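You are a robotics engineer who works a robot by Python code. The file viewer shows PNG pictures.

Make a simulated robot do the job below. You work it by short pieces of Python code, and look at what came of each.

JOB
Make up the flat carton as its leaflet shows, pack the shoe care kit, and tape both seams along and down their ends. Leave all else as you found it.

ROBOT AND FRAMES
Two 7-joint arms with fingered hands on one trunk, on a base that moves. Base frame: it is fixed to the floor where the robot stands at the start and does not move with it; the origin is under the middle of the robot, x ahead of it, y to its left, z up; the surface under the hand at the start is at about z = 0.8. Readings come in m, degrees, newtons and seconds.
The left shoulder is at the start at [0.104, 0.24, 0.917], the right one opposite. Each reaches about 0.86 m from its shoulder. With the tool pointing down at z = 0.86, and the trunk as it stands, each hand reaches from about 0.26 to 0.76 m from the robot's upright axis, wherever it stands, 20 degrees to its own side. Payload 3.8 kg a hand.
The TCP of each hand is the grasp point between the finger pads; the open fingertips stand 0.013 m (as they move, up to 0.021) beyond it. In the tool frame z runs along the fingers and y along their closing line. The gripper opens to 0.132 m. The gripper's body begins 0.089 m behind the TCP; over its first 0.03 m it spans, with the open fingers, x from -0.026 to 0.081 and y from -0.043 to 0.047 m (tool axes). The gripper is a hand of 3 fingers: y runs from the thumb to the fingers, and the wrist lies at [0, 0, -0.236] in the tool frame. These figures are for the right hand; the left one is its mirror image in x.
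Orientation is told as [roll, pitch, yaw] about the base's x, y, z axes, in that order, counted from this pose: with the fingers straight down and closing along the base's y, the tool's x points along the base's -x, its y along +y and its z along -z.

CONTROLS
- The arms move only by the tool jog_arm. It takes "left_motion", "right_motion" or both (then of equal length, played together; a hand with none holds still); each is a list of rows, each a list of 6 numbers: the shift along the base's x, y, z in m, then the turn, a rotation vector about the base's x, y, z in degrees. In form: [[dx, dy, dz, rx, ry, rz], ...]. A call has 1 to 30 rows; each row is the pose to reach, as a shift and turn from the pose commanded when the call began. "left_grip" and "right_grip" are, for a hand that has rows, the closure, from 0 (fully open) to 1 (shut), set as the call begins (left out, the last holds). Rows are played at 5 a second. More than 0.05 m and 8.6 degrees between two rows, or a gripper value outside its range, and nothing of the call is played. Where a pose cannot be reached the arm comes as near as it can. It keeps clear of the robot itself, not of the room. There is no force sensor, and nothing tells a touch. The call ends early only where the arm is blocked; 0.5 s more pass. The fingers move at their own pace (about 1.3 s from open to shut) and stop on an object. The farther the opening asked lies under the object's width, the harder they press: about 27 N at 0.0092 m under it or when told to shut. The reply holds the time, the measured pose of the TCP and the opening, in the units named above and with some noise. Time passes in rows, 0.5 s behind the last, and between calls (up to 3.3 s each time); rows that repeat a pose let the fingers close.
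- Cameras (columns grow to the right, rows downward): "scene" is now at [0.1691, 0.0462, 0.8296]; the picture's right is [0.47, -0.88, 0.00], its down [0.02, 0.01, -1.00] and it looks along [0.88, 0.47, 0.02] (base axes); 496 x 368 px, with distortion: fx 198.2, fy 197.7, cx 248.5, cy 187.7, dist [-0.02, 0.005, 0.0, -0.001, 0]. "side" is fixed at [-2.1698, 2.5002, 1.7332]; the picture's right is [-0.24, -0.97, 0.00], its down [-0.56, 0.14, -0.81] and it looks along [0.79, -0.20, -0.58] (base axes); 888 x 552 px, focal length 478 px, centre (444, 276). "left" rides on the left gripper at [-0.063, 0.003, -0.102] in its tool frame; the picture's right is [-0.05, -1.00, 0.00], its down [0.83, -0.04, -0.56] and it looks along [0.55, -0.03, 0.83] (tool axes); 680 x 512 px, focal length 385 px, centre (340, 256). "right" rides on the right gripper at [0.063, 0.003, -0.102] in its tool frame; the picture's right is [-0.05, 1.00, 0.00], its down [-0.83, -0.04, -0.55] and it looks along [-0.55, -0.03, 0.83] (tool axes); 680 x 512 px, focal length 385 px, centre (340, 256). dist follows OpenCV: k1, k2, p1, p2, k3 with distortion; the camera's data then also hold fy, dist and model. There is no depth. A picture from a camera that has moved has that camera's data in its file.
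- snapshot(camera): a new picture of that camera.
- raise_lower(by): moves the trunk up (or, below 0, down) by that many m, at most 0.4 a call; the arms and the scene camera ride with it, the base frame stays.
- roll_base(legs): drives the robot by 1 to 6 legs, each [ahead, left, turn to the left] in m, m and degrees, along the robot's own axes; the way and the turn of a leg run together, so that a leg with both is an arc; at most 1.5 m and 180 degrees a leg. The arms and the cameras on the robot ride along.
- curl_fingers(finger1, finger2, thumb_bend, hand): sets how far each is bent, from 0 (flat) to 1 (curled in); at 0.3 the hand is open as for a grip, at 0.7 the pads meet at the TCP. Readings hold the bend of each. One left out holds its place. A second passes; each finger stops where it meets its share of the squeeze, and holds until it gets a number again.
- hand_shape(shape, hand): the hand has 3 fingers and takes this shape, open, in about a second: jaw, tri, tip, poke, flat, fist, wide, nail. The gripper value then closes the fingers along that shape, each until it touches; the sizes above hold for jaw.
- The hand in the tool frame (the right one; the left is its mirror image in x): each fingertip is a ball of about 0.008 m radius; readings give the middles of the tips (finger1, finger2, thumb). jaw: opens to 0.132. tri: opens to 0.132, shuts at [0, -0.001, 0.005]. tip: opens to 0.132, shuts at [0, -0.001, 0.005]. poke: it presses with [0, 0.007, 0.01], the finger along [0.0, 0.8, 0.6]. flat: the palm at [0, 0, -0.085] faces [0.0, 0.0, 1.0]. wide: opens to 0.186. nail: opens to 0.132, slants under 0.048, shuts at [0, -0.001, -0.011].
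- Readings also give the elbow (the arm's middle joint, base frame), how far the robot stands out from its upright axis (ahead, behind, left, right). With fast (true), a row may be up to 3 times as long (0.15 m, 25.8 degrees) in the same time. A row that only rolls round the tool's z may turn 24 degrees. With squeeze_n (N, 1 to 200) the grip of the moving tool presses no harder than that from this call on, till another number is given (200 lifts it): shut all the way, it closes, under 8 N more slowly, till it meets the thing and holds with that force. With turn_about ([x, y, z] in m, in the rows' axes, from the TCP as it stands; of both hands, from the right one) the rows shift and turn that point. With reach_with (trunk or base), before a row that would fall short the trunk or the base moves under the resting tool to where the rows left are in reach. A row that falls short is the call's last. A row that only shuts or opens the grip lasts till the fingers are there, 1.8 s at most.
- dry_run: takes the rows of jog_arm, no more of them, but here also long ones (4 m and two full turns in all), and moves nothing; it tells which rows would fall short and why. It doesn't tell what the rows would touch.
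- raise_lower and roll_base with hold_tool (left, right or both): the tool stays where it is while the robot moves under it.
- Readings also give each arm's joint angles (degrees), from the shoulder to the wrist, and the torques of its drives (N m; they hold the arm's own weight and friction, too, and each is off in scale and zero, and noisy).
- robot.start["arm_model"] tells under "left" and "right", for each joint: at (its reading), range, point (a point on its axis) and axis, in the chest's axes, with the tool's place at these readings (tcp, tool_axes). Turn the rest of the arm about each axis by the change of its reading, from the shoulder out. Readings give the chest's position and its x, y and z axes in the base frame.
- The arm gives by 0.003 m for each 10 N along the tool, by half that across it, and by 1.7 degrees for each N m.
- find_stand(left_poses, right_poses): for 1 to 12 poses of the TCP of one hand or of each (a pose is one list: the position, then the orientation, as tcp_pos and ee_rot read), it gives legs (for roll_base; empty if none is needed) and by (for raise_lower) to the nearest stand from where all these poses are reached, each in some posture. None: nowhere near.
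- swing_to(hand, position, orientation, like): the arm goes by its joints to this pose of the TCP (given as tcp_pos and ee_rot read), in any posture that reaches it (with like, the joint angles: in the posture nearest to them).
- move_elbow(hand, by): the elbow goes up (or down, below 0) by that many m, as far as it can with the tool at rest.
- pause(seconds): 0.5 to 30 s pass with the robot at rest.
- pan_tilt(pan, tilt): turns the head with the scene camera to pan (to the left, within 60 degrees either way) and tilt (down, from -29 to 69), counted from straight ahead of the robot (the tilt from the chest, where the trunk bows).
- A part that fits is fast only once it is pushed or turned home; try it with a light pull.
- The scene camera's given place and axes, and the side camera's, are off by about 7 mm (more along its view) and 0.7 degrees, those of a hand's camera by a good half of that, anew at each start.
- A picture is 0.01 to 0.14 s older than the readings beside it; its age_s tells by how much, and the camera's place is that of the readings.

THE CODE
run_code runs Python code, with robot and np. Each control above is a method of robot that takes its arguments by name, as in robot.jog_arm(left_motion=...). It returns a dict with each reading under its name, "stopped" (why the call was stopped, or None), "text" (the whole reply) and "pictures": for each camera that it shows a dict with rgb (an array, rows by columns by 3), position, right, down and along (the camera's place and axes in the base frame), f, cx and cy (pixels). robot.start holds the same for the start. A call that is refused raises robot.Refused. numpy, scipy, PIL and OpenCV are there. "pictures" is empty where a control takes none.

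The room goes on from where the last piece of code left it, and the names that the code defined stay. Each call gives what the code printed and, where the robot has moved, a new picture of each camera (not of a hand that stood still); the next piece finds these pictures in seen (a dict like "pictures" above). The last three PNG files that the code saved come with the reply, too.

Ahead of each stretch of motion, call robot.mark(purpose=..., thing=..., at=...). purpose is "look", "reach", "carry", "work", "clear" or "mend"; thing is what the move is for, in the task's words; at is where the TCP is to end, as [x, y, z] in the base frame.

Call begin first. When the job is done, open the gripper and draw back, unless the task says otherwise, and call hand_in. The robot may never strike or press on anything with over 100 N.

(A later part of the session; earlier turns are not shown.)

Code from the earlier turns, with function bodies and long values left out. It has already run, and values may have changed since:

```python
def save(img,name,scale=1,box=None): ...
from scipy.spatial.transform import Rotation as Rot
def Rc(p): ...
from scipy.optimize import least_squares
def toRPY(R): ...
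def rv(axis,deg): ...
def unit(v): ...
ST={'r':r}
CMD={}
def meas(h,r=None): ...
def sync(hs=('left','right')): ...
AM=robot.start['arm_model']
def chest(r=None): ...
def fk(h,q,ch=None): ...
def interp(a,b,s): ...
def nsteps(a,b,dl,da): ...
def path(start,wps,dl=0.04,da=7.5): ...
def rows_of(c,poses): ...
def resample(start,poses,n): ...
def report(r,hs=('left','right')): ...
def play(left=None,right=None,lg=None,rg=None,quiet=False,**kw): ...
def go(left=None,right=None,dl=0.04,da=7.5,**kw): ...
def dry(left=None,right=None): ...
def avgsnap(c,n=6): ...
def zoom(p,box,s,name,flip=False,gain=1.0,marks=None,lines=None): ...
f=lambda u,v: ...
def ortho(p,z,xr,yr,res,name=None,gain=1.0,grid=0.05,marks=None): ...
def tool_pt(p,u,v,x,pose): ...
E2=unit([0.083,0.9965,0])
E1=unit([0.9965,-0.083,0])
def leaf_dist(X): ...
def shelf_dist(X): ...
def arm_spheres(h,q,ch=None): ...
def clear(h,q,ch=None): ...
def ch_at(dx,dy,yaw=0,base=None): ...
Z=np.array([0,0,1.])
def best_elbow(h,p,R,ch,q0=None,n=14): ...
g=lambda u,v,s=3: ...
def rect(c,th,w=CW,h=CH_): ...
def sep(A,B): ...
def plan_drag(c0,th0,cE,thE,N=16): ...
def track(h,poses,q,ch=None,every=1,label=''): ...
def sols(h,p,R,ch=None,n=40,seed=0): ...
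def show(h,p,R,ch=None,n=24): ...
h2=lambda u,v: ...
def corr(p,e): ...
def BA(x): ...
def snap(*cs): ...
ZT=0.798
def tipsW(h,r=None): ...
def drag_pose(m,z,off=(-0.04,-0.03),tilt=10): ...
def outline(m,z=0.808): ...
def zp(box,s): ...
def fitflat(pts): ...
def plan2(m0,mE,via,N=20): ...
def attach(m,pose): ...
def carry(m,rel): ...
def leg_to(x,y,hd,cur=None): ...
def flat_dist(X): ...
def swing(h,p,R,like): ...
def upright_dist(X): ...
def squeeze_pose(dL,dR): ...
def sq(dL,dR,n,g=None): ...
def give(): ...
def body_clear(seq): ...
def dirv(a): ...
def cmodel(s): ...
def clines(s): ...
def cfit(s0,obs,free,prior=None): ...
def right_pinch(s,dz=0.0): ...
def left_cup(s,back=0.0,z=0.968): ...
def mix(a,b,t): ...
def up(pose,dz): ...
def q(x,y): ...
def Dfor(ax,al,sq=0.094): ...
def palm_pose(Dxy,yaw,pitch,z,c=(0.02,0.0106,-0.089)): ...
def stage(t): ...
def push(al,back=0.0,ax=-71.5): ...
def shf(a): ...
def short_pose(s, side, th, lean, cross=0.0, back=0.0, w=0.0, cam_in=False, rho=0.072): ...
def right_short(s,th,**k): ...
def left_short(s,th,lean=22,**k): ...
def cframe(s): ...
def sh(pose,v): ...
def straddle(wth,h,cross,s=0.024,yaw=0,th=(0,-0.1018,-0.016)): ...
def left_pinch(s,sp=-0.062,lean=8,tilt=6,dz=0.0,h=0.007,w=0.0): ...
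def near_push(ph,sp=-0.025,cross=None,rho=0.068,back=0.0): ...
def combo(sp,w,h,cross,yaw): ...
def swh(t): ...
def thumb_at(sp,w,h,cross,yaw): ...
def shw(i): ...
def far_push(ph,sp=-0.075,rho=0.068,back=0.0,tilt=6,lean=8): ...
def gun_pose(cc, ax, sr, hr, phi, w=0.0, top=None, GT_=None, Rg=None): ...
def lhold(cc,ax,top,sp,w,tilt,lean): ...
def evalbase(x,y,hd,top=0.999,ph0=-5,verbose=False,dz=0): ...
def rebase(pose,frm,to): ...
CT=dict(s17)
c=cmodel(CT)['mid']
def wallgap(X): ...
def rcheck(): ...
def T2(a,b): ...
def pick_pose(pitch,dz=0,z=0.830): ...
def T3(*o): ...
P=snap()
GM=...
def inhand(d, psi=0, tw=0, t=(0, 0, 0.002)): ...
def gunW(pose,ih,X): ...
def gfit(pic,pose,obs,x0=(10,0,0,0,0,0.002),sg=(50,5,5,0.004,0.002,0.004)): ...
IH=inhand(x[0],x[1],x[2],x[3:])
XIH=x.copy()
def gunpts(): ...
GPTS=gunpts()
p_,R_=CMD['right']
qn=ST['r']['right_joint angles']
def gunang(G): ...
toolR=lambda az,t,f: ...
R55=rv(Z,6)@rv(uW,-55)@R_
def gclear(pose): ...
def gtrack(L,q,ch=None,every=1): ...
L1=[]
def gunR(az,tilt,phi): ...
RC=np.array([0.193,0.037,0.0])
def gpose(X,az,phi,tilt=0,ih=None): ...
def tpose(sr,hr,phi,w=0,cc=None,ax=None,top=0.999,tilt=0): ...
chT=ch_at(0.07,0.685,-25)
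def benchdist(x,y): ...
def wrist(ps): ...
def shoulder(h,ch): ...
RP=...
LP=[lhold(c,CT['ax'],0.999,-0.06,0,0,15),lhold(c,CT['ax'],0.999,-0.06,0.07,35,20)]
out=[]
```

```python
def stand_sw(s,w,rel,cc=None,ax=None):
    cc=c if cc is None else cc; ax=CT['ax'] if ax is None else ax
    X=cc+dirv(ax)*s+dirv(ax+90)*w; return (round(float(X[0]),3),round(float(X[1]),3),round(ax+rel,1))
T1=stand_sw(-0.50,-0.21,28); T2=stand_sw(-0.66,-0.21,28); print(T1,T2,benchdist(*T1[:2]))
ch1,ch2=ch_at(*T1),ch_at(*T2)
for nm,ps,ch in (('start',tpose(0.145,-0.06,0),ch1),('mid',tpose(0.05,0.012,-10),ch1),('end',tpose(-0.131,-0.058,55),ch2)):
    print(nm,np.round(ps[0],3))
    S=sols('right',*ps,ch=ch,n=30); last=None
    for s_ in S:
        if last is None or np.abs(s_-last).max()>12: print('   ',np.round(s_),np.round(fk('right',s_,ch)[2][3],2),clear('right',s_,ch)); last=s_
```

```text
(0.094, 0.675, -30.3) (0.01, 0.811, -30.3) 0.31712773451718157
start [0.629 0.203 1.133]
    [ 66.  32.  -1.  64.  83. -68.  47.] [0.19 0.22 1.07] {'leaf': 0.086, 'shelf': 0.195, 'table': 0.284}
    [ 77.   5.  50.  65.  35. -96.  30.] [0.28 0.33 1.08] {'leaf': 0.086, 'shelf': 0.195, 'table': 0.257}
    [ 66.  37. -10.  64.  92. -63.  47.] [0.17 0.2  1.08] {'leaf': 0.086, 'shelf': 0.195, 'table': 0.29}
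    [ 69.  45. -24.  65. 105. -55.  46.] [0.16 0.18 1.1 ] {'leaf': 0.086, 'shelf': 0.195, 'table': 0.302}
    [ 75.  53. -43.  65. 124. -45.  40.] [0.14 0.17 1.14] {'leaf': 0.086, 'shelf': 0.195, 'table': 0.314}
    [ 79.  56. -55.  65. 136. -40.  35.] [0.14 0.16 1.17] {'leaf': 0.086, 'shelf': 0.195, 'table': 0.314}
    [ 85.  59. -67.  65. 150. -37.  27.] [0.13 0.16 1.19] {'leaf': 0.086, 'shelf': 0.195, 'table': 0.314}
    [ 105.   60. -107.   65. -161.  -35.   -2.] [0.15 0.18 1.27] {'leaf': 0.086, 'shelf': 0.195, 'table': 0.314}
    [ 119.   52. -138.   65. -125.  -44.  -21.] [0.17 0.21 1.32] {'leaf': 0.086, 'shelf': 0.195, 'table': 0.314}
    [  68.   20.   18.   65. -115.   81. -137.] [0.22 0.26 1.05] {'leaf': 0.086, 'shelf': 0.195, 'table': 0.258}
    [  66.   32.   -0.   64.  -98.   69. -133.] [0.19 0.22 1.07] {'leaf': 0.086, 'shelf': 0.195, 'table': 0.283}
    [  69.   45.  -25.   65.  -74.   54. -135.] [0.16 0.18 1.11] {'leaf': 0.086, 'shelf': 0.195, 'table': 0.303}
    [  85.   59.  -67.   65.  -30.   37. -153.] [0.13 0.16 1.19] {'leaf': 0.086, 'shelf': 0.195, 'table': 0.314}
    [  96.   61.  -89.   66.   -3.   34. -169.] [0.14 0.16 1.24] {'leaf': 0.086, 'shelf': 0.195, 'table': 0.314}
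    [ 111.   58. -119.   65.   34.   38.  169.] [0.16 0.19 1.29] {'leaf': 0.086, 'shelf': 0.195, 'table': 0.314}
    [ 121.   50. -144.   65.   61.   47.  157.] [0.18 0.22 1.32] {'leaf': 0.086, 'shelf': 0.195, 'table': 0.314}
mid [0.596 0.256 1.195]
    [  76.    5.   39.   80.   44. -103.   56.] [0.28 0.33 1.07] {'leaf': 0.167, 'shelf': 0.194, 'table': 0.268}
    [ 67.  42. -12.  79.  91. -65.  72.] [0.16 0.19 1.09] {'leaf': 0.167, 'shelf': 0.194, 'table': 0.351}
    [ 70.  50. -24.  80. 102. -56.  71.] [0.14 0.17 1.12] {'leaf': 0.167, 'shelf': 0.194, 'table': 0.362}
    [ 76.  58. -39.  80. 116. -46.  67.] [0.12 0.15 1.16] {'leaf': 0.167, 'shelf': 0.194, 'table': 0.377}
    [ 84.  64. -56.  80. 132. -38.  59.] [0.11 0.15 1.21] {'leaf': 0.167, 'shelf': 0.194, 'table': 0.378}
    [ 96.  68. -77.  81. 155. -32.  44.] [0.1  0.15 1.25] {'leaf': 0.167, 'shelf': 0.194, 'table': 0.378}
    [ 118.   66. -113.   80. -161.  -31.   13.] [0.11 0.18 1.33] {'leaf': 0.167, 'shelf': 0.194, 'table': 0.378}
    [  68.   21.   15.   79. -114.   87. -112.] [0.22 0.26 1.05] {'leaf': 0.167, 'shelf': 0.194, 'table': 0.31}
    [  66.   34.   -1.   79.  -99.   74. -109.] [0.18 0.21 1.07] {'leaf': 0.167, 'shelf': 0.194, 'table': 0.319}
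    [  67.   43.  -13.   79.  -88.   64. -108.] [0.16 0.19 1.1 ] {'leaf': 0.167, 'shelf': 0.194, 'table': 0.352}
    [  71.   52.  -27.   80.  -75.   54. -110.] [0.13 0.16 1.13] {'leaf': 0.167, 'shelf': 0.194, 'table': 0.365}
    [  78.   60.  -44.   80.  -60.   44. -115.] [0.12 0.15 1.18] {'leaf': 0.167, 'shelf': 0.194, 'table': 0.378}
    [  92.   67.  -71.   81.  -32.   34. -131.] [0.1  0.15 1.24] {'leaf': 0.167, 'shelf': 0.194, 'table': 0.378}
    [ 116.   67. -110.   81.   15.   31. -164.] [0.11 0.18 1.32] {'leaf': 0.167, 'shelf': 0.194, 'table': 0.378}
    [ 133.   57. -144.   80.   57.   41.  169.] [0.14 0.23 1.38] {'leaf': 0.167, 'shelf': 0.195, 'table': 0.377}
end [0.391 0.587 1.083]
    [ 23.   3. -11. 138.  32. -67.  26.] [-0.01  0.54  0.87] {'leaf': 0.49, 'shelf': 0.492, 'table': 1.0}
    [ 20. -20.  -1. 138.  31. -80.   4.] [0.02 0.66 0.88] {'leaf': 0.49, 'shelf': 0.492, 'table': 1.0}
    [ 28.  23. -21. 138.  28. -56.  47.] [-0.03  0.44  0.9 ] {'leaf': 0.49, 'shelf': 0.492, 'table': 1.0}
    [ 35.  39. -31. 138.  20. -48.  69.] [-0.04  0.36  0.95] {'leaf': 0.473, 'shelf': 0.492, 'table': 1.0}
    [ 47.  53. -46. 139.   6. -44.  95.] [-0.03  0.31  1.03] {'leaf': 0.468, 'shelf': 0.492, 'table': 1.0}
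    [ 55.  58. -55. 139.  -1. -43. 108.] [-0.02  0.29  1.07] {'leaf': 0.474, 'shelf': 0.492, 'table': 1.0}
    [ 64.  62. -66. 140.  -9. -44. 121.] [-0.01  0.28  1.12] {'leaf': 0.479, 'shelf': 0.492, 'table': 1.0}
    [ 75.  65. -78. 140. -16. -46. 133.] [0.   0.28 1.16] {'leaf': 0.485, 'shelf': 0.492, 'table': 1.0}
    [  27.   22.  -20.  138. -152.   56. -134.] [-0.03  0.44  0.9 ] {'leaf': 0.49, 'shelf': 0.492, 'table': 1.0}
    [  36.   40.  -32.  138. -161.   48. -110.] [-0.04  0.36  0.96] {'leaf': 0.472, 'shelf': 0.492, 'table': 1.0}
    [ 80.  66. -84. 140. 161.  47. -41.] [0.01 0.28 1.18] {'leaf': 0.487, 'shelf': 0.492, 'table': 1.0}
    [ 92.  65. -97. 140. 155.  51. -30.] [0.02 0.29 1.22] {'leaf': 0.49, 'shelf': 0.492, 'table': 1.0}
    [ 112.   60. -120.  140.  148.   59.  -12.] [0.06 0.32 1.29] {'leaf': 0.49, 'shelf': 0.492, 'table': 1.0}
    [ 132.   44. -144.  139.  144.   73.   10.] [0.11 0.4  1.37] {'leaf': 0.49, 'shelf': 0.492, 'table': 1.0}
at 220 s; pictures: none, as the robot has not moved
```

```python
W=[((0.71,-0.245,0.99),toolR(-108,28,-62)),((0.69,-0.22,1.09),toolR(-92,22,-35)),((0.66,-0.18,1.19),toolR(-72,18,-15)),((0.645,-0.10,1.28),toolR(-45,15,0)),((0.64,0.02,1.31),toolR(-5,12,0)),((0.625,0.12,1.32),toolR(35,10,0))]
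L2=path(L1[-1],W,0.045,8)
print(len(L2))
qq=gtrack(L1,qn,every=8); qq=gtrack(L2,qq,every=2)
print(dry(right=L1+L2))
```

```text
30
0 [ 0.71  -0.253  0.869] [  85.   93. -112.   69.  111.  -59.  -54.] 0.0 0.0 {'leaf': 0.073, 'shelf': 0.166, 'table': 0.121} elb [ 0.44 -0.23  1.24] {'z': np.float64(0.003), 'leaf': 0.169, 'shelf': 0.45, 'win': np.float64(0.075)}
7 [ 0.71  -0.253  0.901] [  92.   73. -126.   68.   81.  -85.  -43.] 0.0 0.0 {'leaf': 0.064, 'shelf': 0.179, 'table': 0.114} elb [ 0.5  -0.13  1.22] {'z': np.float64(0.003), 'leaf': 0.153, 'shelf': 0.417, 'win': np.float64(0.09)}
0 [ 0.71  -0.25   0.931] [  97.   76. -126.   73.   79.  -87.  -49.] 0.0 0.0 {'leaf': 0.081, 'shelf': 0.163, 'table': 0.144} elb [ 0.49 -0.14  1.24] {'z': np.float64(0.027), 'leaf': 0.135, 'shelf': 0.38, 'win': np.float64(0.108)}
2 [ 0.71  -0.245  0.99 ] [ 106.   82. -126.   79.   77.  -91.  -64.] 0.0 0.0 {'leaf': 0.112, 'shelf': 0.129, 'table': 0.206} elb [ 0.47 -0.17  1.28] {'z': np.float64(0.075), 'leaf': 0.107, 'shelf': 0.308, 'win': np.float64(0.145)}
4 [ 0.702 -0.235  1.03 ] [ 113.   86. -127.   86.   74.  -96.  -79.] 0.0 0.0 {'leaf': 0.118, 'shelf': 0.11, 'table': 0.245} elb [ 0.46 -0.18  1.3 ] {'z': np.float64(0.104), 'leaf': 0.099, 'shelf': 0.254, 'win': np.float64(0.165)}
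6 [ 0.694 -0.225  1.07 ] [ 120.   89. -127.   91.   72. -101.  -94.] 0.0 0.0 {'leaf': 0.139, 'shelf': 0.086, 'table': 0.285} elb [ 0.44 -0.19  1.31] {'z': np.float64(0.135), 'leaf': 0.127, 'shelf': 0.201, 'win': np.float64(0.162)}
8 [ 0.684 -0.212  1.11 ] [ 127.   92. -127.   96.   70. -106. -109.] 0.0 0.0 {'leaf': 0.142, 'shelf': 0.062, 'table': 0.323} elb [ 0.43 -0.2   1.32] {'z': np.float64(0.153), 'leaf': 0.143, 'shelf': 0.152, 'win': np.float64(0.168)}
10 [ 0.672 -0.196  1.15 ] [ 133.   95. -126.  102.   67. -111. -122.] 0.0 0.0 {'leaf': 0.151, 'shelf': 0.06, 'table': 0.362} elb [ 0.41 -0.21  1.33] {'z': np.float64(0.176), 'leaf': 0.109, 'shelf': 0.11, 'win': np.float64(0.18)}
12 [ 0.66 -0.18  1.19] [ 151.   94. -138.  106.   69. -112. -135.] 0.0 0.0 {'leaf': 0.169, 'shelf': 0.071, 'table': 0.401} elb [ 0.4  -0.21  1.35] {'z': np.float64(0.202), 'leaf': 0.085, 'shelf': 0.073, 'win': np.float64(0.195)}
14 [ 0.654 -0.148  1.226] [ 160.   92. -142.  111.   69. -112. -146.] 0.0 0.0 {'leaf': 0.188, 'shelf': 0.072, 'table': 0.434} elb [ 0.39 -0.21  1.37] {'z': np.float64(0.23), 'leaf': 0.083, 'shelf': 0.041, 'win': np.float64(0.233)}
16 [ 0.648 -0.116  1.262] [ 166.   91. -140.  115.   70. -112. -158.] 0.0 0.0 {'leaf': 0.213, 'shelf': 0.079, 'table': 0.442} elb [ 0.38 -0.21  1.38] {'z': np.float64(0.259), 'leaf': 0.095, 'shelf': 0.03, 'win': np.float64(0.26)}
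18 [ 0.644 -0.08   1.285] [ 167.   92. -134.  119.   69. -110. -168.] 0.0 0.0 {'leaf': 0.23, 'shelf': 0.094, 'table': 0.443} elb [ 0.37 -0.21  1.38] {'z': np.float64(0.28), 'leaf': 0.086, 'shelf': 0.03, 'win': np.float64(0.284)}
20 [ 0.643 -0.04   1.295] [ 167.   92. -131.  124.   68. -105. -169.] 5.4 3.1 {'leaf': 0.23, 'shelf': 0.112, 'table': 0.443} elb [ 0.37 -0.21  1.39] {'z': np.float64(0.29), 'leaf': 0.076, 'shelf': 0.034, 'win': np.float64(0.317)}
22 [0.641 0.    1.305] [ 167.   91. -128.  129.   67. -100. -169.] 11.9 7.2 {'leaf': 0.229, 'shelf': 0.127, 'table': 0.446} elb [ 0.37 -0.21  1.39] {'z': np.float64(0.299), 'leaf': 0.069, 'shelf': 0.041, 'win': np.float64(0.355)}
24 [0.638 0.037 1.312] [ 167.   91. -127.  133.   63.  -93. -169.] 18.3 11.3 {'leaf': 0.225, 'shelf': 0.14, 'table': 0.445} elb [ 0.37 -0.21  1.39] {'z': np.float64(0.306), 'leaf': 0.065, 'shelf': 0.049, 'win': np.float64(0.388)}
26 [0.633 0.07  1.315] [ 167.   93. -127.  137.   59.  -85. -169.] 24.7 15.4 {'leaf': 0.22, 'shelf': 0.151, 'table': 0.443} elb [ 0.37 -0.21  1.39] {'z': np.float64(0.309), 'leaf': 0.066, 'shelf': 0.058, 'win': np.float64(0.417)}
28 [0.628 0.103 1.318] [ 167.   94. -129.  140.   52.  -75. -169.] 30.8 19.2 {'leaf': 0.216, 'shelf': 0.158, 'table': 0.44} elb [ 0.37 -0.22  1.38] {'z': np.float64(0.312), 'leaf': 0.074, 'shelf': 0.068, 'win': np.float64(0.45)}
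29 [0.625 0.12  1.32 ] [ 167.   95. -130.  140.   48.  -69. -169.] 33.9 20.8 {'leaf': 0.215, 'shelf': 0.158, 'table': 0.438} elb [ 0.37 -0.22  1.37] {'z': np.float64(0.314), 'leaf': 0.08, 'shelf': 0.071, 'win': np.float64(0.468)}
right hand would fall short: row 23, 24 (row 23: joint 1, 7 at its end (1 is at the shoulder); short by 0.006 m and 2.0 degrees; another posture of the arm reaches the last pose; with reach_with the robot looks for a place from which the rows are in reach)
right fingertips at the last pose, as now bent (base frame): [[0.641, 0.11, 1.33], [0.632, 0.105, 1.309], [0.619, 0.135, 1.321]]
at 220 s; pictures: scene, side
```

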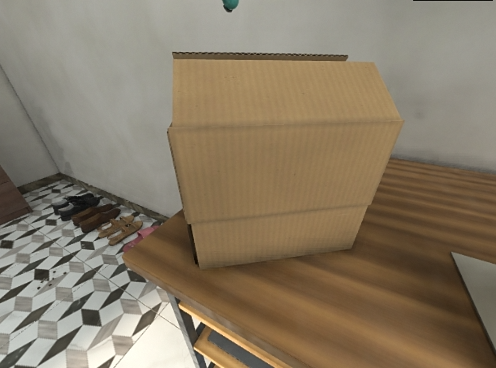

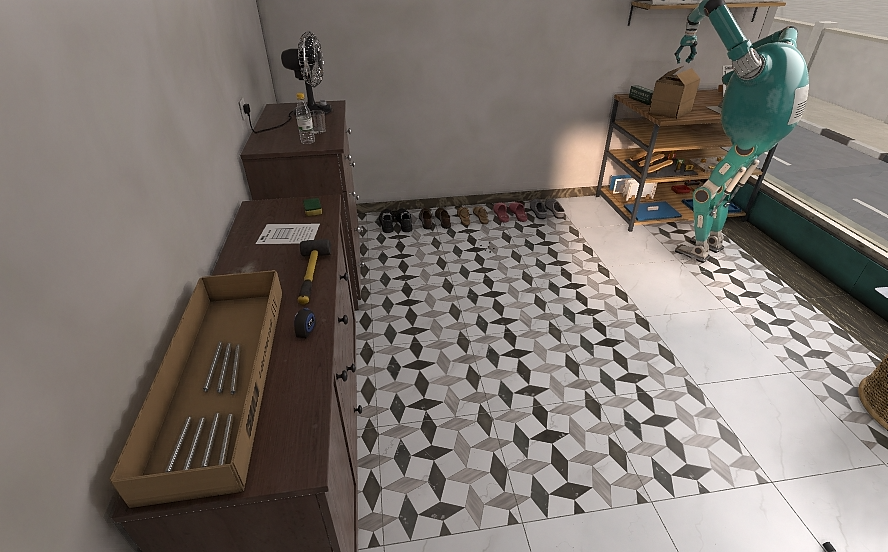

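```python
def swivel(h,q,ch=None):
    pts=fk(h,q,ch)[2]; S,E_,Wp=pts[1],pts[3],pts[5]; a=unit(Wp-S); d=unit(-Z-a*(-Z@a)); o=np.cross(d,a)*(1 if h=='right' else -1)
    o=-o; v=E_-S; return np.degrees(np.arctan2(v@o,v@d))
def ikw(h,p,R,q0,sw,ch=None,margin=3):
    rg=np.array(AM[h]['range']); lo,hi=rg[:,0]+margin,rg[:,1]-margin; q0=np.clip(q0,lo+1e-3,hi-1e-3)
    def f(q):
        a,b,_=fk(h,q,ch); return np.r_[(a-p)*1000,np.degrees(Rot.from_matrix(b@R.T).as_rotvec())*3,((swivel(h,q,ch)-sw+180)%360-180)*0.2]
    s=least_squares(f,q0,bounds=(lo,hi),max_nfev=40); return s.x,np.linalg.norm(s.fun[:6]),abs(s.fun[6])*5
print(swivel('right',qn))
sg=np.sign(swivel('right',qn))
q_=np.array(qn,float)
for i in (2,6,9,12,15,18,21,24,27,29):
    p,R=L2[i]; q_=ikw('right',p,R,q_,sg*100)[0]; qa=q_.copy(); row=[]
    print(i,np.round(p,2),gunang(R@IH[1]))
    for sw in (120,100,80,60,40):
        qa,e1,e2=ikw('right',p,R,qa,sg*sw)
        print('    ',sw,np.round(qa),round(e1,1),round(e2),clear('right',qa),np.round(fk('right',qa)[2][3],2))
```

```text
-131.7868090479118
2 [ 0.71 -0.24  0.99] [-108.   28.  -62.]
     120 [  92.   86. -105.   80.   69.  -98.  -66.] 0.0 0 {'leaf': 0.099, 'shelf': 0.139, 'table': 0.206} [ 0.47 -0.19  1.25]
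     100 [  63.   84.  -61.   79.   53. -111.  -73.] 0.0 0 {'leaf': 0.061, 'shelf': 0.153, 'table': 0.206} [ 0.46 -0.21  1.19]
     80 [  60.   83.  -56.   79.   51. -112.  -75.] 0.4 18 {'leaf': 0.055, 'shelf': 0.154, 'table': 0.206} [ 0.46 -0.21  1.18]
     60 [  60.   83.  -56.   79.   51. -112.  -75.] 0.8 37 {'leaf': 0.055, 'shelf': 0.154, 'table': 0.206} [ 0.46 -0.21  1.18]
     40 [  59.   83.  -55.   79.   50. -112.  -75.] 1.2 57 {'leaf': 0.054, 'shelf': 0.154, 'table': 0.206} [ 0.46 -0.21  1.18]
6 [ 0.69 -0.22  1.07] [-95.4  22.6 -40.4]
     120 [ 118.   90. -124.   91.   71. -102.  -95.] 0.0 0 {'leaf': 0.139, 'shelf': 0.086, 'table': 0.285} [ 0.44 -0.19  1.31]
     100 [  88.   93.  -84.   91.   61. -112.  -99.] 0.1 6 {'leaf': 0.128, 'shelf': 0.086, 'table': 0.285} [ 0.44 -0.22  1.26]
     80 [  87.   93.  -84.   91.   61. -112.  -99.] 0.5 26 {'leaf': 0.127, 'shelf': 0.086, 'table': 0.285} [ 0.44 -0.22  1.26]
     60 [  87.   93.  -83.   91.   61. -112.  -99.] 0.8 46 {'leaf': 0.127, 'shelf': 0.085, 'table': 0.285} [ 0.44 -0.22  1.26]
     40 [  87.   93.  -83.   91.   61. -112.  -99.] 1.1 66 {'leaf': 0.127, 'shelf': 0.085, 'table': 0.285} [ 0.44 -0.22  1.26]
9 [ 0.68 -0.2   1.13] [-84.1  19.6 -27.1]
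     120 [ 141.   90. -141.   99.   72. -104. -114.] 0.0 0 {'leaf': 0.146, 'shelf': 0.059, 'table': 0.342} [ 0.42 -0.2   1.35]
     100 [ 120.   95. -113.  100.   66. -112. -117.] 0.2 10 {'leaf': 0.146, 'shelf': 0.059, 'table': 0.342} [ 0.42 -0.21  1.31]
     80 [ 120.   95. -113.  100.   66. -112. -117.] 0.5 30 {'leaf': 0.146, 'shelf': 0.059, 'table': 0.343} [ 0.42 -0.21  1.31]
     60 [ 120.   96. -113.  100.   65. -112. -117.] 0.9 50 {'leaf': 0.146, 'shelf': 0.059, 'table': 0.343} [ 0.42 -0.22  1.31]
     40 [ 119.   96. -112.  100.   65. -112. -117.] 1.2 69 {'leaf': 0.146, 'shelf': 0.059, 'table': 0.343} [ 0.42 -0.22  1.31]
12 [ 0.66 -0.18  1.19] [-72.  18. -15.]
     120 [ 155.   93. -144.  106.   71. -110. -134.] 0.1 6 {'leaf': 0.169, 'shelf': 0.071, 'table': 0.401} [ 0.39 -0.21  1.36]
     100 [ 151.   94. -138.  106.   69. -112. -135.] 0.2 11 {'leaf': 0.169, 'shelf': 0.071, 'table': 0.401} [ 0.4  -0.21  1.35]
     80 [ 151.   94. -138.  106.   69. -112. -135.] 0.6 31 {'leaf': 0.169, 'shelf': 0.071, 'table': 0.401} [ 0.4  -0.21  1.35]
     60 [ 151.   95. -138.  106.   69. -112. -135.] 0.9 51 {'leaf': 0.169, 'shelf': 0.071, 'table': 0.401} [ 0.4  -0.21  1.35]
     40 [ 151.   95. -138.  107.   69. -112. -135.] 1.3 71 {'leaf': 0.169, 'shelf': 0.071, 'table': 0.401} [ 0.4  -0.22  1.35]
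15 [ 0.65 -0.13  1.24] [-55.8  15.4  -6.1]
     120 [ 165.   91. -144.  113.   70. -111. -151.] 0.1 7 {'leaf': 0.2, 'shelf': 0.075, 'table': 0.442} [ 0.38 -0.21  1.38]
     100 [ 163.   92. -141.  113.   69. -112. -152.] 0.2 11 {'leaf': 0.2, 'shelf': 0.075, 'table': 0.439} [ 0.38 -0.21  1.38]
     80 [ 163.   92. -141.  113.   69. -112. -152.] 0.6 31 {'leaf': 0.2, 'shelf': 0.075, 'table': 0.439} [ 0.38 -0.21  1.38]
     60 [ 163.   92. -141.  113.   69. -112. -152.] 1.0 51 {'leaf': 0.2, 'shelf': 0.075, 'table': 0.439} [ 0.38 -0.21  1.38]
     40 [ 163.   92. -141.  113.   69. -112. -152.] 1.4 71 {'leaf': 0.201, 'shelf': 0.075, 'table': 0.438} [ 0.38 -0.21  1.38]
18 [ 0.64 -0.08  1.28] [-38.3  14.5  -0.2]
     120 [ 167.   92. -134.  119.   69. -110. -168.] 0.3 12 {'leaf': 0.23, 'shelf': 0.094, 'table': 0.443} [ 0.37 -0.21  1.38]
     100 [ 163.   93. -129.  119.   68. -112. -169.] 0.1 5 {'leaf': 0.23, 'shelf': 0.094, 'table': 0.438} [ 0.38 -0.21  1.38]
     80 [ 162.   94. -128.  119.   68. -112. -169.] 0.5 25 {'leaf': 0.23, 'shelf': 0.094, 'table': 0.438} [ 0.38 -0.21  1.38]
     60 [ 162.   94. -128.  119.   68. -112. -169.] 1.0 45 {'leaf': 0.23, 'shelf': 0.094, 'table': 0.438} [ 0.38 -0.21  1.37]
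     40 [ 162.   94. -128.  119.   68. -112. -169.] 1.3 65 {'leaf': 0.23, 'shelf': 0.094, 'table': 0.437} [ 0.38 -0.21  1.37]
21 [ 0.64 -0.02  1.3 ] [-18.3  13.   -0.2]
     120 [ 167.   92. -129.  127.   68. -103. -169.] 17.7 11 {'leaf': 0.229, 'shelf': 0.12, 'table': 0.445} [ 0.37 -0.21  1.39]
     100 [ 167.   92. -129.  127.   68. -103. -169.] 17.7 9 {'leaf': 0.229, 'shelf': 0.12, 'table': 0.444} [ 0.37 -0.21  1.39]
     80 [ 167.   92. -129.  127.   68. -103. -169.] 17.7 28 {'leaf': 0.229, 'shelf': 0.12, 'table': 0.444} [ 0.37 -0.21  1.39]
     60 [ 167.   92. -129.  127.   68. -103. -169.] 17.7 48 {'leaf': 0.229, 'shelf': 0.12, 'table': 0.444} [ 0.37 -0.21  1.39]
     40 [ 167.   92. -129.  127.   67. -103. -169.] 17.7 68 {'leaf': 0.229, 'shelf': 0.12, 'table': 0.444} [ 0.37 -0.21  1.39]
24 [0.64 0.04 1.31] [ 1.7 11.7 -0.1]
     120 [ 167.   91. -127.  133.   64.  -93. -169.] 38.6 10 {'leaf': 0.225, 'shelf': 0.14, 'table': 0.445} [ 0.37 -0.21  1.39]
     100 [ 167.   92. -127.  133.   63.  -93. -169.] 38.6 10 {'leaf': 0.225, 'shelf': 0.14, 'table': 0.445} [ 0.37 -0.21  1.39]
     80 [ 167.   92. -127.  133.   63.  -93. -169.] 38.6 30 {'leaf': 0.225, 'shelf': 0.14, 'table': 0.445} [ 0.37 -0.21  1.39]
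     60 [ 167.   92. -127.  133.   63.  -93. -169.] 38.6 50 {'leaf': 0.225, 'shelf': 0.14, 'table': 0.445} [ 0.37 -0.21  1.39]
     40 [ 167.   92. -127.  133.   63.  -93. -169.] 38.6 70 {'leaf': 0.225, 'shelf': 0.141, 'table': 0.445} [ 0.37 -0.21  1.39]
27 [0.63 0.09 1.32] [21.7 10.7 -0.2]
     120 [ 167.   93. -127.  139.   56.  -80. -169.] 59.0 10 {'leaf': 0.218, 'shelf': 0.155, 'table': 0.442} [ 0.37 -0.22  1.38]
     100 [ 167.   93. -127.  139.   56.  -80. -169.] 59.0 10 {'leaf': 0.218, 'shelf': 0.155, 'table': 0.441} [ 0.37 -0.22  1.38]
     80 [ 167.   93. -127.  139.   56.  -80. -169.] 59.0 29 {'leaf': 0.218, 'shelf': 0.155, 'table': 0.441} [ 0.37 -0.22  1.38]
     60 [ 167.   93. -127.  139.   56.  -80. -169.] 59.0 49 {'leaf': 0.218, 'shelf': 0.155, 'table': 0.441} [ 0.37 -0.22  1.38]
     40 [ 167.   94. -127.  139.   56.  -80. -169.] 59.0 69 {'leaf': 0.218, 'shelf': 0.155, 'table': 0.441} [ 0.37 -0.22  1.38]
29 [0.62 0.12 1.32] [35. 10.  0.]
     120 [ 167.   95. -130.  140.   48.  -69. -169.] 71.1 11 {'leaf': 0.215, 'shelf': 0.158, 'table': 0.438} [ 0.37 -0.22  1.37]
     100 [ 167.   95. -130.  140.   48.  -69. -169.] 71.1 9 {'leaf': 0.215, 'shelf': 0.158, 'table': 0.437} [ 0.37 -0.22  1.37]
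     80 [ 167.   95. -130.  140.   48.  -69. -169.] 71.1 29 {'leaf': 0.215, 'shelf': 0.158, 'table': 0.437} [ 0.37 -0.22  1.37]
     60 [ 167.   95. -130.  140.   48.  -69. -169.] 71.1 49 {'leaf': 0.215, 'shelf': 0.158, 'table': 0.437} [ 0.37 -0.22  1.37]
     40 [ 167.   95. -130.  141.   48.  -69. -169.] 71.1 69 {'leaf': 0.215, 'shelf': 0.158, 'table': 0.437} [ 0.37 -0.22  1.37]
at 220 s; pictures: none, as the robot has not moved
```

```python
print(gunang(R_@IH[1]))
def skim(xy,R,h=0.004):
    p=np.r_[xy,0.9]; X=gunW((p,R),IH,GPTS); return p+Z*(ZT+h-X[:,2].min()),R
Wa=[skim((0.70,-0.215),toolR(140,62,-4)),skim((0.685,-0.16),toolR(118,42,0))]
La=[skim(p[:2],R) for p,R in path((p_,R_),Wa,0.03,6)]
Wb=[((0.67,-0.07,1.06),toolR(104,30,0)),((0.655,0.03,1.17),toolR(94,18,0)),((0.635,0.11,1.26),toolR(89,8,0)),((0.62,0.15,1.315),toolR(87,0,0))]
Lb=path(La[-1],Wb,0.045,7)
print(len(La),len(Lb))
qq=gtrack(La,qn,every=2); qq=gtrack(Lb,qq,every=2)
print(dry(right=La+Lb))
```

```text
[177.7  77.4 -21.8]
10 12
0 [ 0.708 -0.245  0.884] [  84.   96. -110.   66.  121.  -60.  -56.] 0.0 0.0 {'leaf': 0.08, 'shelf': 0.157, 'table': 0.137} elb [ 0.43 -0.24  1.24] {'z': np.float64(0.004), 'leaf': 0.16, 'shelf': 0.432, 'win': np.float64(0.073)}
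2 [ 0.704 -0.23   0.906] [  85.   94. -109.   61.  127.  -69.  -52.] 0.0 0.0 {'leaf': 0.094, 'shelf': 0.138, 'table': 0.158} elb [ 0.43 -0.23  1.24] {'z': np.float64(0.004), 'leaf': 0.147, 'shelf': 0.397, 'win': np.float64(0.068)}
4 [ 0.7   -0.215  0.926] [  86.   93. -108.   56.  132.  -77.  -47.] 0.0 0.0 {'leaf': 0.101, 'shelf': 0.123, 'table': 0.177} elb [ 0.44 -0.22  1.24] {'z': np.float64(0.004), 'leaf': 0.138, 'shelf': 0.365, 'win': np.float64(0.068)}
6 [ 0.694 -0.193  0.949] [  86.   92. -107.   52.  139.  -83.  -43.] 0.0 0.0 {'leaf': 0.107, 'shelf': 0.112, 'table': 0.196} elb [ 0.44 -0.22  1.24] {'z': np.float64(0.004), 'leaf': 0.126, 'shelf': 0.329, 'win': np.float64(0.086)}
8 [ 0.688 -0.171  0.968] [  85.   93. -106.   50.  147.  -88.  -37.] 0.0 0.0 {'leaf': 0.109, 'shelf': 0.108, 'table': 0.21} elb [ 0.44 -0.22  1.24] {'z': np.float64(0.004), 'leaf': 0.117, 'shelf': 0.297, 'win': np.float64(0.111)}
9 [ 0.685 -0.16   0.977] [  85.   93. -105.   51.  151.  -89.  -34.] 0.0 0.0 {'leaf': 0.109, 'shelf': 0.108, 'table': 0.215} elb [ 0.44 -0.22  1.24] {'z': np.float64(0.004), 'leaf': 0.117, 'shelf': 0.284, 'win': np.float64(0.125)}
0 [ 0.68  -0.13   1.004] [  89.   97. -104.   58.  152.  -87.  -25.] 0.0 0.0 {'leaf': 0.121, 'shelf': 0.093, 'table': 0.239} elb [ 0.42 -0.23  1.26] {'z': np.float64(0.024), 'leaf': 0.116, 'shelf': 0.252, 'win': np.float64(0.161)}
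2 [ 0.67 -0.07  1.06] [  94.  104. -101.   72.  155.  -81.   -7.] 0.0 0.0 {'leaf': 0.13, 'shelf': 0.064, 'table': 0.286} elb [ 0.4  -0.25  1.27] {'z': np.float64(0.068), 'leaf': 0.129, 'shelf': 0.191, 'win': np.float64(0.238)}
4 [ 0.663 -0.02   1.115] [ 99. 107. -97.  81. 157. -76.   5.] 0.0 0.0 {'leaf': 0.14, 'shelf': 0.035, 'table': 0.333} elb [ 0.38 -0.26  1.28] {'z': np.float64(0.116), 'leaf': 0.117, 'shelf': 0.138, 'win': np.float64(0.305)}
6 [0.655 0.03  1.17 ] [103. 109. -93.  89. 159. -69.  17.] 0.0 0.0 {'leaf': 0.161, 'shelf': 0.023, 'table': 0.38} elb [ 0.37 -0.27  1.29] {'z': np.float64(0.166), 'leaf': 0.1, 'shelf': 0.093, 'win': np.float64(0.375)}
8 [0.642 0.083 1.23 ] [108. 110. -89.  96. 160. -61.  28.] 0.0 0.0 {'leaf': 0.191, 'shelf': 0.039, 'table': 0.389} elb [ 0.37 -0.27  1.29] {'z': np.float64(0.224), 'leaf': 0.069, 'shelf': 0.081, 'win': np.float64(0.451)}
10 [0.628 0.13  1.288] [112. 109. -86. 101. 161. -52.  37.] 0.0 0.0 {'leaf': 0.212, 'shelf': 0.066, 'table': 0.392} elb [ 0.37 -0.26  1.3 ] {'z': np.float64(0.282), 'leaf': 0.062, 'shelf': 0.097, 'win': np.float64(0.524)}
11 [0.62  0.15  1.315] [ 89. 108. -59. 102. 161. -48.  42.] 0.1 0.1 {'leaf': 0.206, 'shelf': 0.075, 'table': 0.373} elb [ 0.37 -0.26  1.29] {'z': np.float64(0.311), 'leaf': 0.09, 'shelf': 0.085, 'win': np.float64(0.558)}
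every row is in reach
right fingertips at the last pose, as now bent (base frame): [[0.637, 0.155, 1.327], [0.637, 0.149, 1.304], [0.604, 0.155, 1.317]]
at 220 s; pictures: scene, side
```

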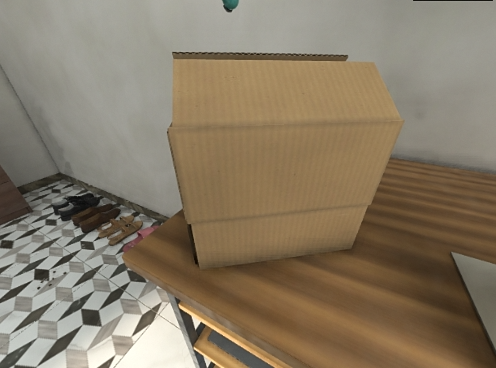

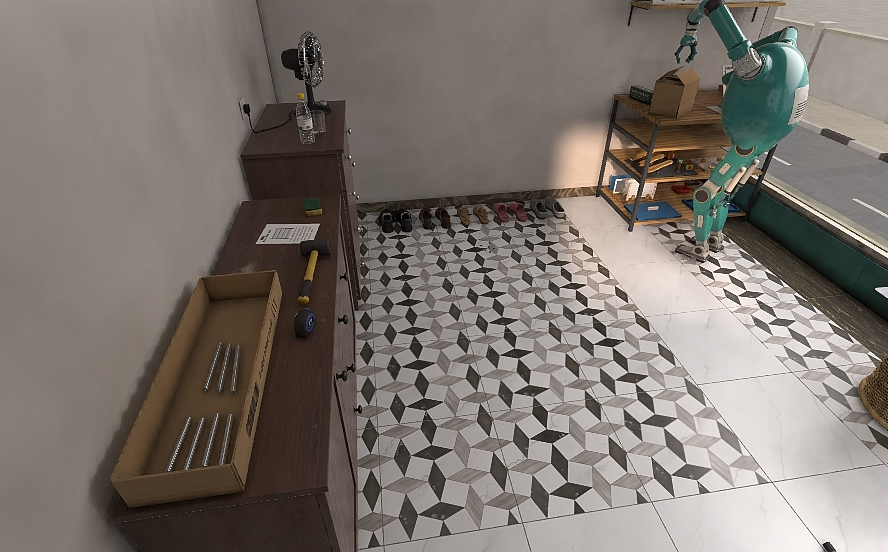

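```python
robot.mark(purpose='carry',thing='tape gun',at=[float(v) for v in Lb[1][0]])
r=play(right=La+Lb[:2]); rcheck()
pr=snap('right')['right']; pose=meas('right')
zoom(pr,(200,230,560,512),3,'a.png',gain=1.2,marks=gunW(pose,IH,list(GM.values())))
```

```text
right tcp [ 0.675  -0.0982  1.0337] rpy [2.5, 39.7, -74.9] err mm [0.  1.8 1.5] deg 0.3 w 0.018 
   q [88.8, 99.4, -100.3, 64.8, 153.7, -84.4, -15.9] elb [0.4101, -0.2449, 1.2698] tq [9.77, 5.29, 7.36, -2.87, 1.02, -0.28, -0.03]
t 223.2 stopped None {} chest [0.0634, 0.1888, 1.1801] base [0.0791, 0.1938, 25.5]
clear {'leaf': 0.133, 'shelf': 0.078, 'table': 0.264} elbow wall gap 0.171
at 223 s; pictures: scene, right, side, a.png
```

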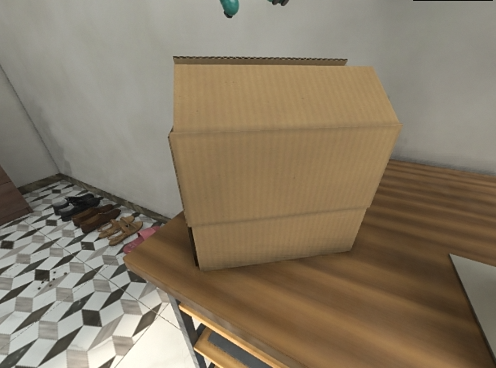

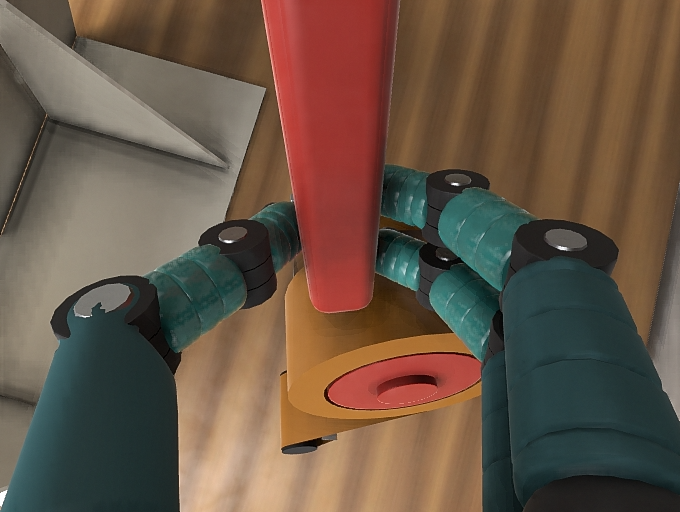

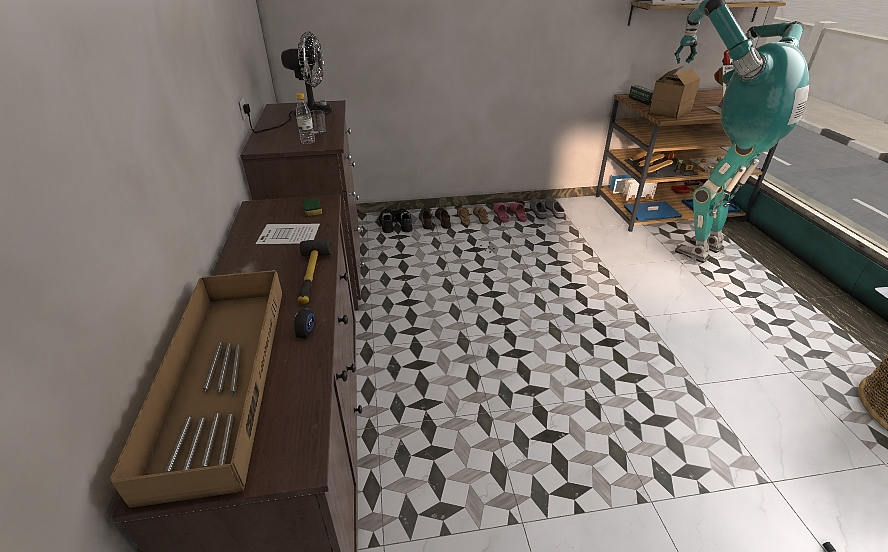

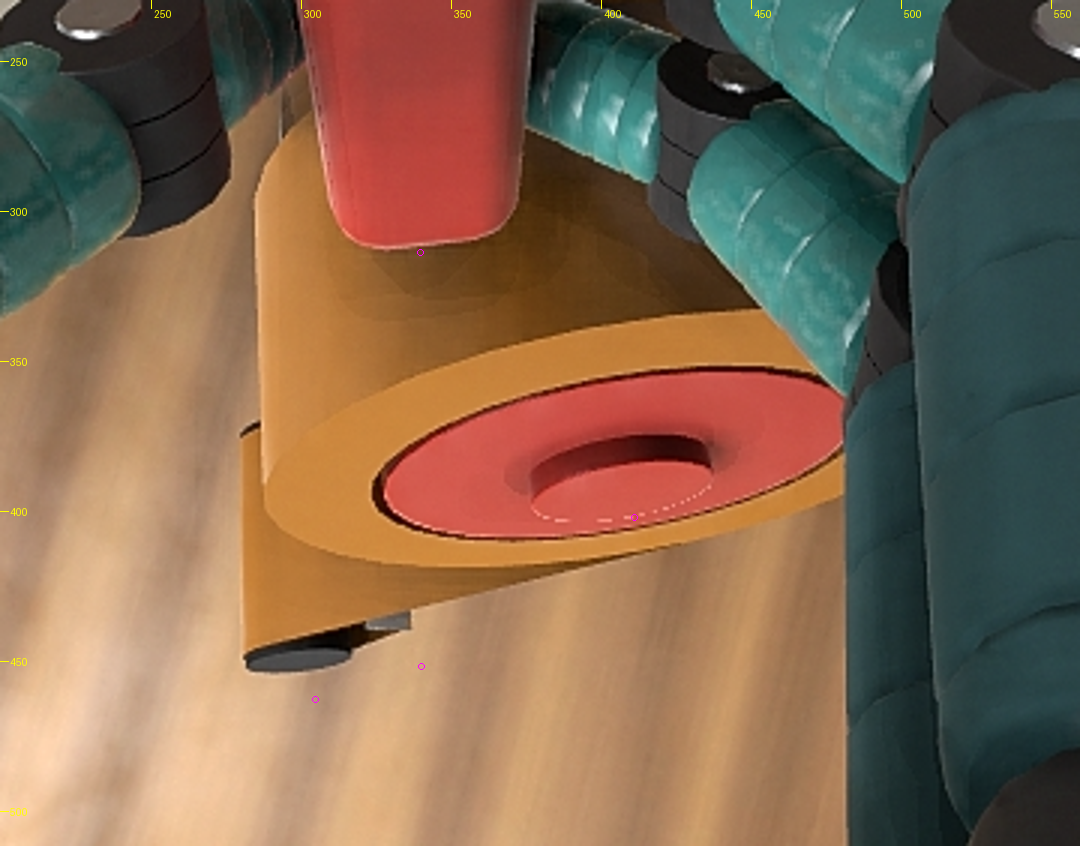

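```python
x=gfit(pr,pose,dict(hub=(406.5,392.7),rol=(298.5,449),hf=(339,311),bld=(336,438.5)),x0=XIH); XIH=x.copy(); IH=inhand(x[0],x[1],x[2],x[3:])
Wb=[((0.65,-0.01,1.09),toolR(94,20,0)),((0.64,0.07,1.17),toolR(86,8,0)),((0.625,0.13,1.25),toolR(82,0,0)),((0.61,0.16,1.315),toolR(80,0,0))]
Lb=path(CMD['right'],Wb,0.04,7)
qq=gtrack(Lb,ST['r']['right_joint angles'],every=2)
d=dry(right=Lb); print(d)
```

```text
[19.397  -0.3427  6.2308  0.0011 -0.0009  0.0031] res [ 0.1  0.1  1.2  0.1  0.  -0.1 -1.3 -0.1]
0 [ 0.667 -0.07   1.051] [ 91. 104. -99.  74. 156. -78.  -8.] 0.0 0.0 {'leaf': 0.123, 'shelf': 0.073, 'table': 0.277} elb [ 0.39 -0.26  1.28] {'z': np.float64(0.057), 'leaf': 0.125, 'shelf': 0.198, 'win': np.float64(0.244)}
2 [ 0.65 -0.01  1.09] [ 94. 111. -97.  91. 159. -64.   6.] 0.0 0.0 {'leaf': 0.107, 'shelf': 0.076, 'table': 0.306} elb [ 0.36 -0.28  1.29] {'z': np.float64(0.088), 'leaf': 0.102, 'shelf': 0.162, 'win': np.float64(0.329)}
4 [0.643 0.043 1.143] [102. 114. -98. 100. 161. -54.  16.] 0.0 0.0 {'leaf': 0.122, 'shelf': 0.075, 'table': 0.348} elb [ 0.34 -0.28  1.29] {'z': np.float64(0.138), 'leaf': 0.087, 'shelf': 0.118, 'win': np.float64(0.41)}
6 [0.635 0.09  1.197] [ 111.  114. -100.  107.  160.  -45.   26.] 0.0 0.0 {'leaf': 0.148, 'shelf': 0.083, 'table': 0.39} elb [ 0.34 -0.28  1.29] {'z': np.float64(0.192), 'leaf': 0.073, 'shelf': 0.094, 'win': np.float64(0.482)}
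8 [0.625 0.13  1.25 ] [114. 113. -95. 112. 158. -38.  37.] 0.0 0.0 {'leaf': 0.182, 'shelf': 0.093, 'table': 0.392} elb [ 0.35 -0.28  1.29] {'z': np.float64(0.247), 'leaf': 0.065, 'shelf': 0.099, 'win': np.float64(0.535)}
10 [0.61  0.16  1.315] [120. 109. -88. 112. 145. -40.  59.] 0.0 0.0 {'leaf': 0.224, 'shelf': 0.099, 'table': 0.399} elb [ 0.36 -0.27  1.3 ] {'z': np.float64(0.312), 'leaf': 0.098, 'shelf': 0.09, 'win': np.float64(0.561)}
every row is in reach
right fingertips at the last pose, as now bent (base frame): [[0.628, 0.163, 1.327], [0.625, 0.156, 1.304], [0.595, 0.167, 1.316]]
at 223 s; pictures: scene, side
```

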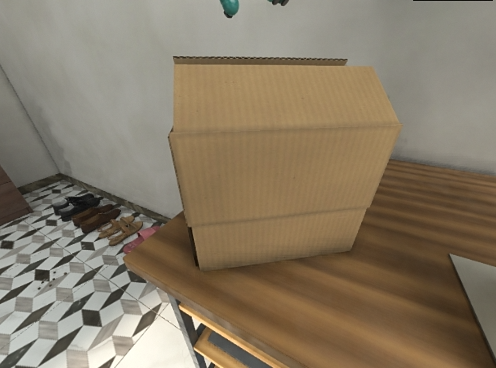

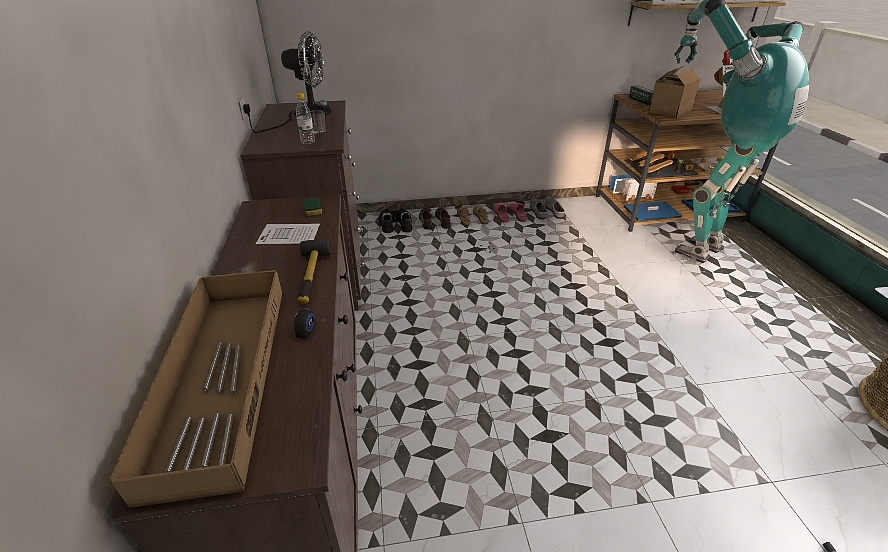

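```python
robot.mark(purpose='carry',thing='tape gun',at=[float(v) for v in Lb[-1][0]])
r=play(right=Lb); rcheck()
if not ST['bad']:
    cur=ST['r']['robot x, y, heading']; pe=rebase(meas('right'),cur,T1)[0]
    robot.mark(purpose='carry',thing='tape gun',at=[float(v) for v in pe])
    r=robot.roll_base(legs=[leg_to(*T1)]); ST['r']=r; sync(); report(r)
```

```text
right tcp [0.6115 0.1586 1.3167] rpy [-1.3, 70.6, -107.2] err mm [ 1.5 -1.4  1.7] deg 0.3 w 0.0181 
   q [105.9, 109.9, -71.8, 110.6, 145.7, -41.1, 59.6] elb [0.364, -0.2684, 1.3012] tq [7.73, 0.82, 8.34, -3.47, 0.42, 1.7, -0.04]
t 225.9 stopped None {} chest [0.0675, 0.1899, 1.1779] base [0.0791, 0.1939, 25.5]
clear {'leaf': 0.218, 'shelf': 0.096, 'table': 0.393} elbow wall gap 0.143
left tcp [0.4844 0.4148 1.1131] rpy [5.7, 8.1, 115.7] err mm [0. 0. 0.] deg 0.0 w 0.0381 
   q [144.5, 33.9, -122.9, 83.7, -30.5, 59.7, 105.5] elb [0.4335, 0.7375, 1.4298] tq [18.8, 3.37, 5.32, -5.5, -0.01, -0.28, 0.05]
right tcp [0.3592 0.2127 1.3163] rpy [-1.1, 70.6, -163.4] err mm [0. 0. 0.] deg 0.0 w 0.0181 
   q [105.9, 110.0, -71.8, 110.8, 145.9, -40.9, 59.4] elb [-0.1355, 0.1838, 1.2998] tq [8.14, 1.3, 8.28, -3.72, 0.44, 1.63, -0.02]
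t 230.6 stopped None {'cut short': 'leg 1'} chest [0.0853, 0.6847, 1.1781] base [0.0969, 0.6788, -30.9]
at 231 s; pictures: scene, right, left, side
```

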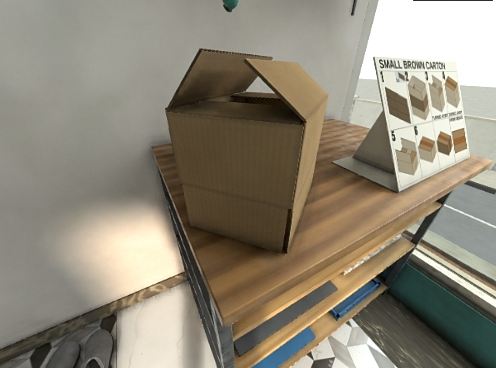

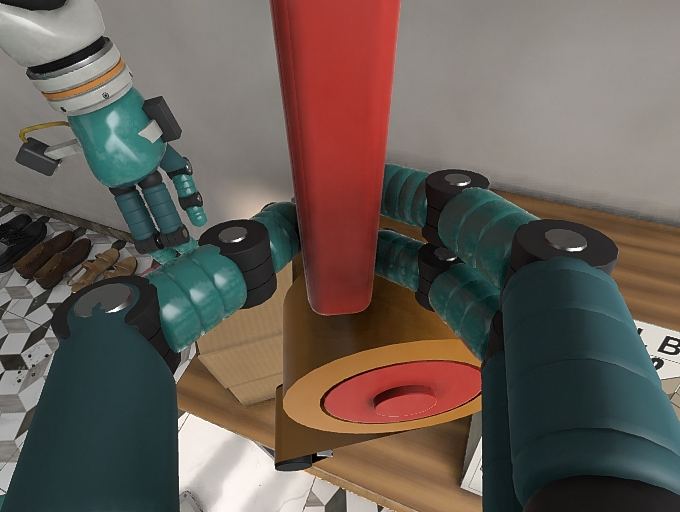

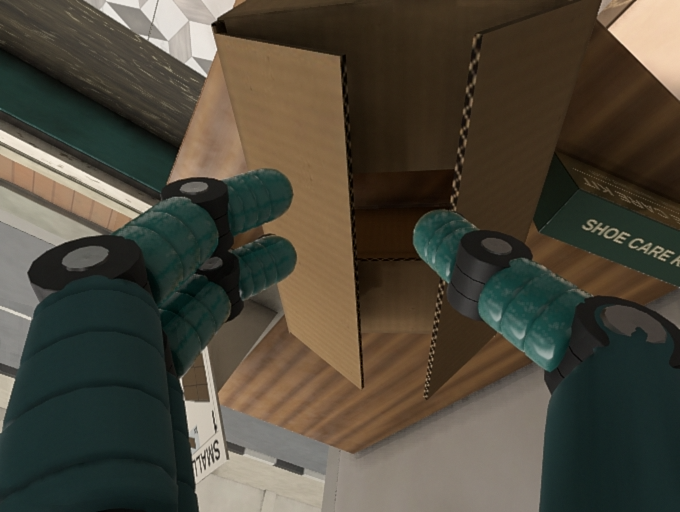

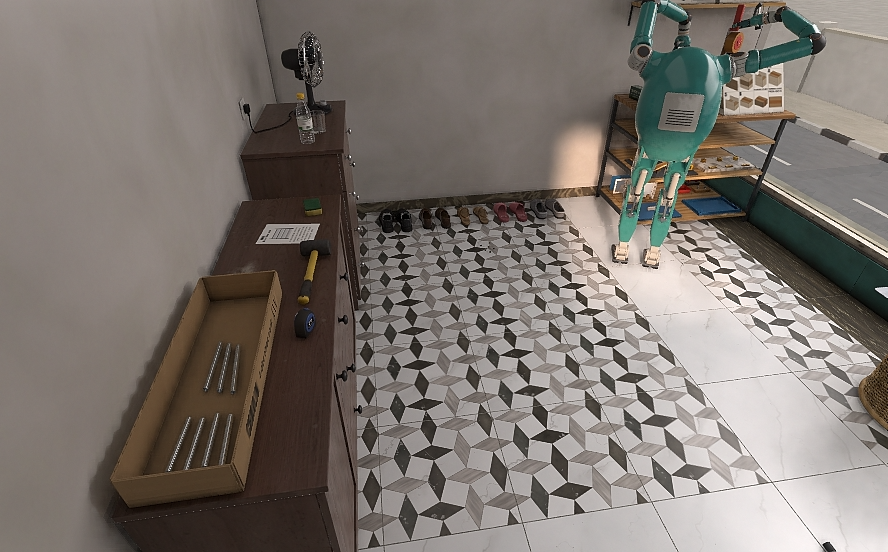

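```python
print(r['text'][:300]); print(r['text'][-700:])
P=snap(); pr=P['right']
zoom(pr,(240,330,500,490),4,'a.png',gain=1.4); save(P['side'],'d.png',7,box=(690,0,810,110)); save(P['scene'],'s.png',3,box=(130,20,496,280))
```

```text
time_s: 230.6
left_tcp_pos: [0.4844, 0.4148, 1.1131]
left_ee_rot: [5.7, 8.1, 115.7]
left_gripper_width: 0.0381
left_shape: jaw
left_bend: [0.59, 0.59, 0.58]
left_fingertips: [[-0.0127, 0.0272, 0.0054], [0.012, 0.0265, 0.0052], [-0.0003, -0.0283, 0.0035]]
left_joint angles: [144.5, 33.9, -122.9, 83.7
1.3163]
right_ee_rot: [-1.1, 70.6, -163.4]
right_gripper_width: 0.0181
right_shape: wide
right_bend: [0.65, 0.65, 0.65]
right_fingertips: [[0.0123, 0.0157, 0.0054], [-0.0119, 0.0153, 0.0046], [0.0, -0.0153, 0.0031]]
right_joint angles: [105.9, 110.0, -71.8, 110.8, 145.9, -40.9, 59.4]
right_joint torques: [8.14, 1.3, 8.28, -3.72, 0.44, 1.63, -0.02]
right_elbow: [-0.1355, 0.1838, 1.2998]
trunk travel left (down, up): [-0.473, 0.008]
robot x, y, heading: [0.0969, 0.6788, -30.9]
stands out: [0.516, 0.28, 0.302, 0.613]
chest position: [0.0853, 0.6847, 1.1781]
chest axes: [[0.8462, -0.5078, -0.1617], [0.5144, 0.8575, -0.0007], [0.139, -0.0826, 0.9868]]
head pan, tilt: [-3.0, 32.0]
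cut short: leg 1
at 231 s; pictures: a.png, d.png, s.png
```

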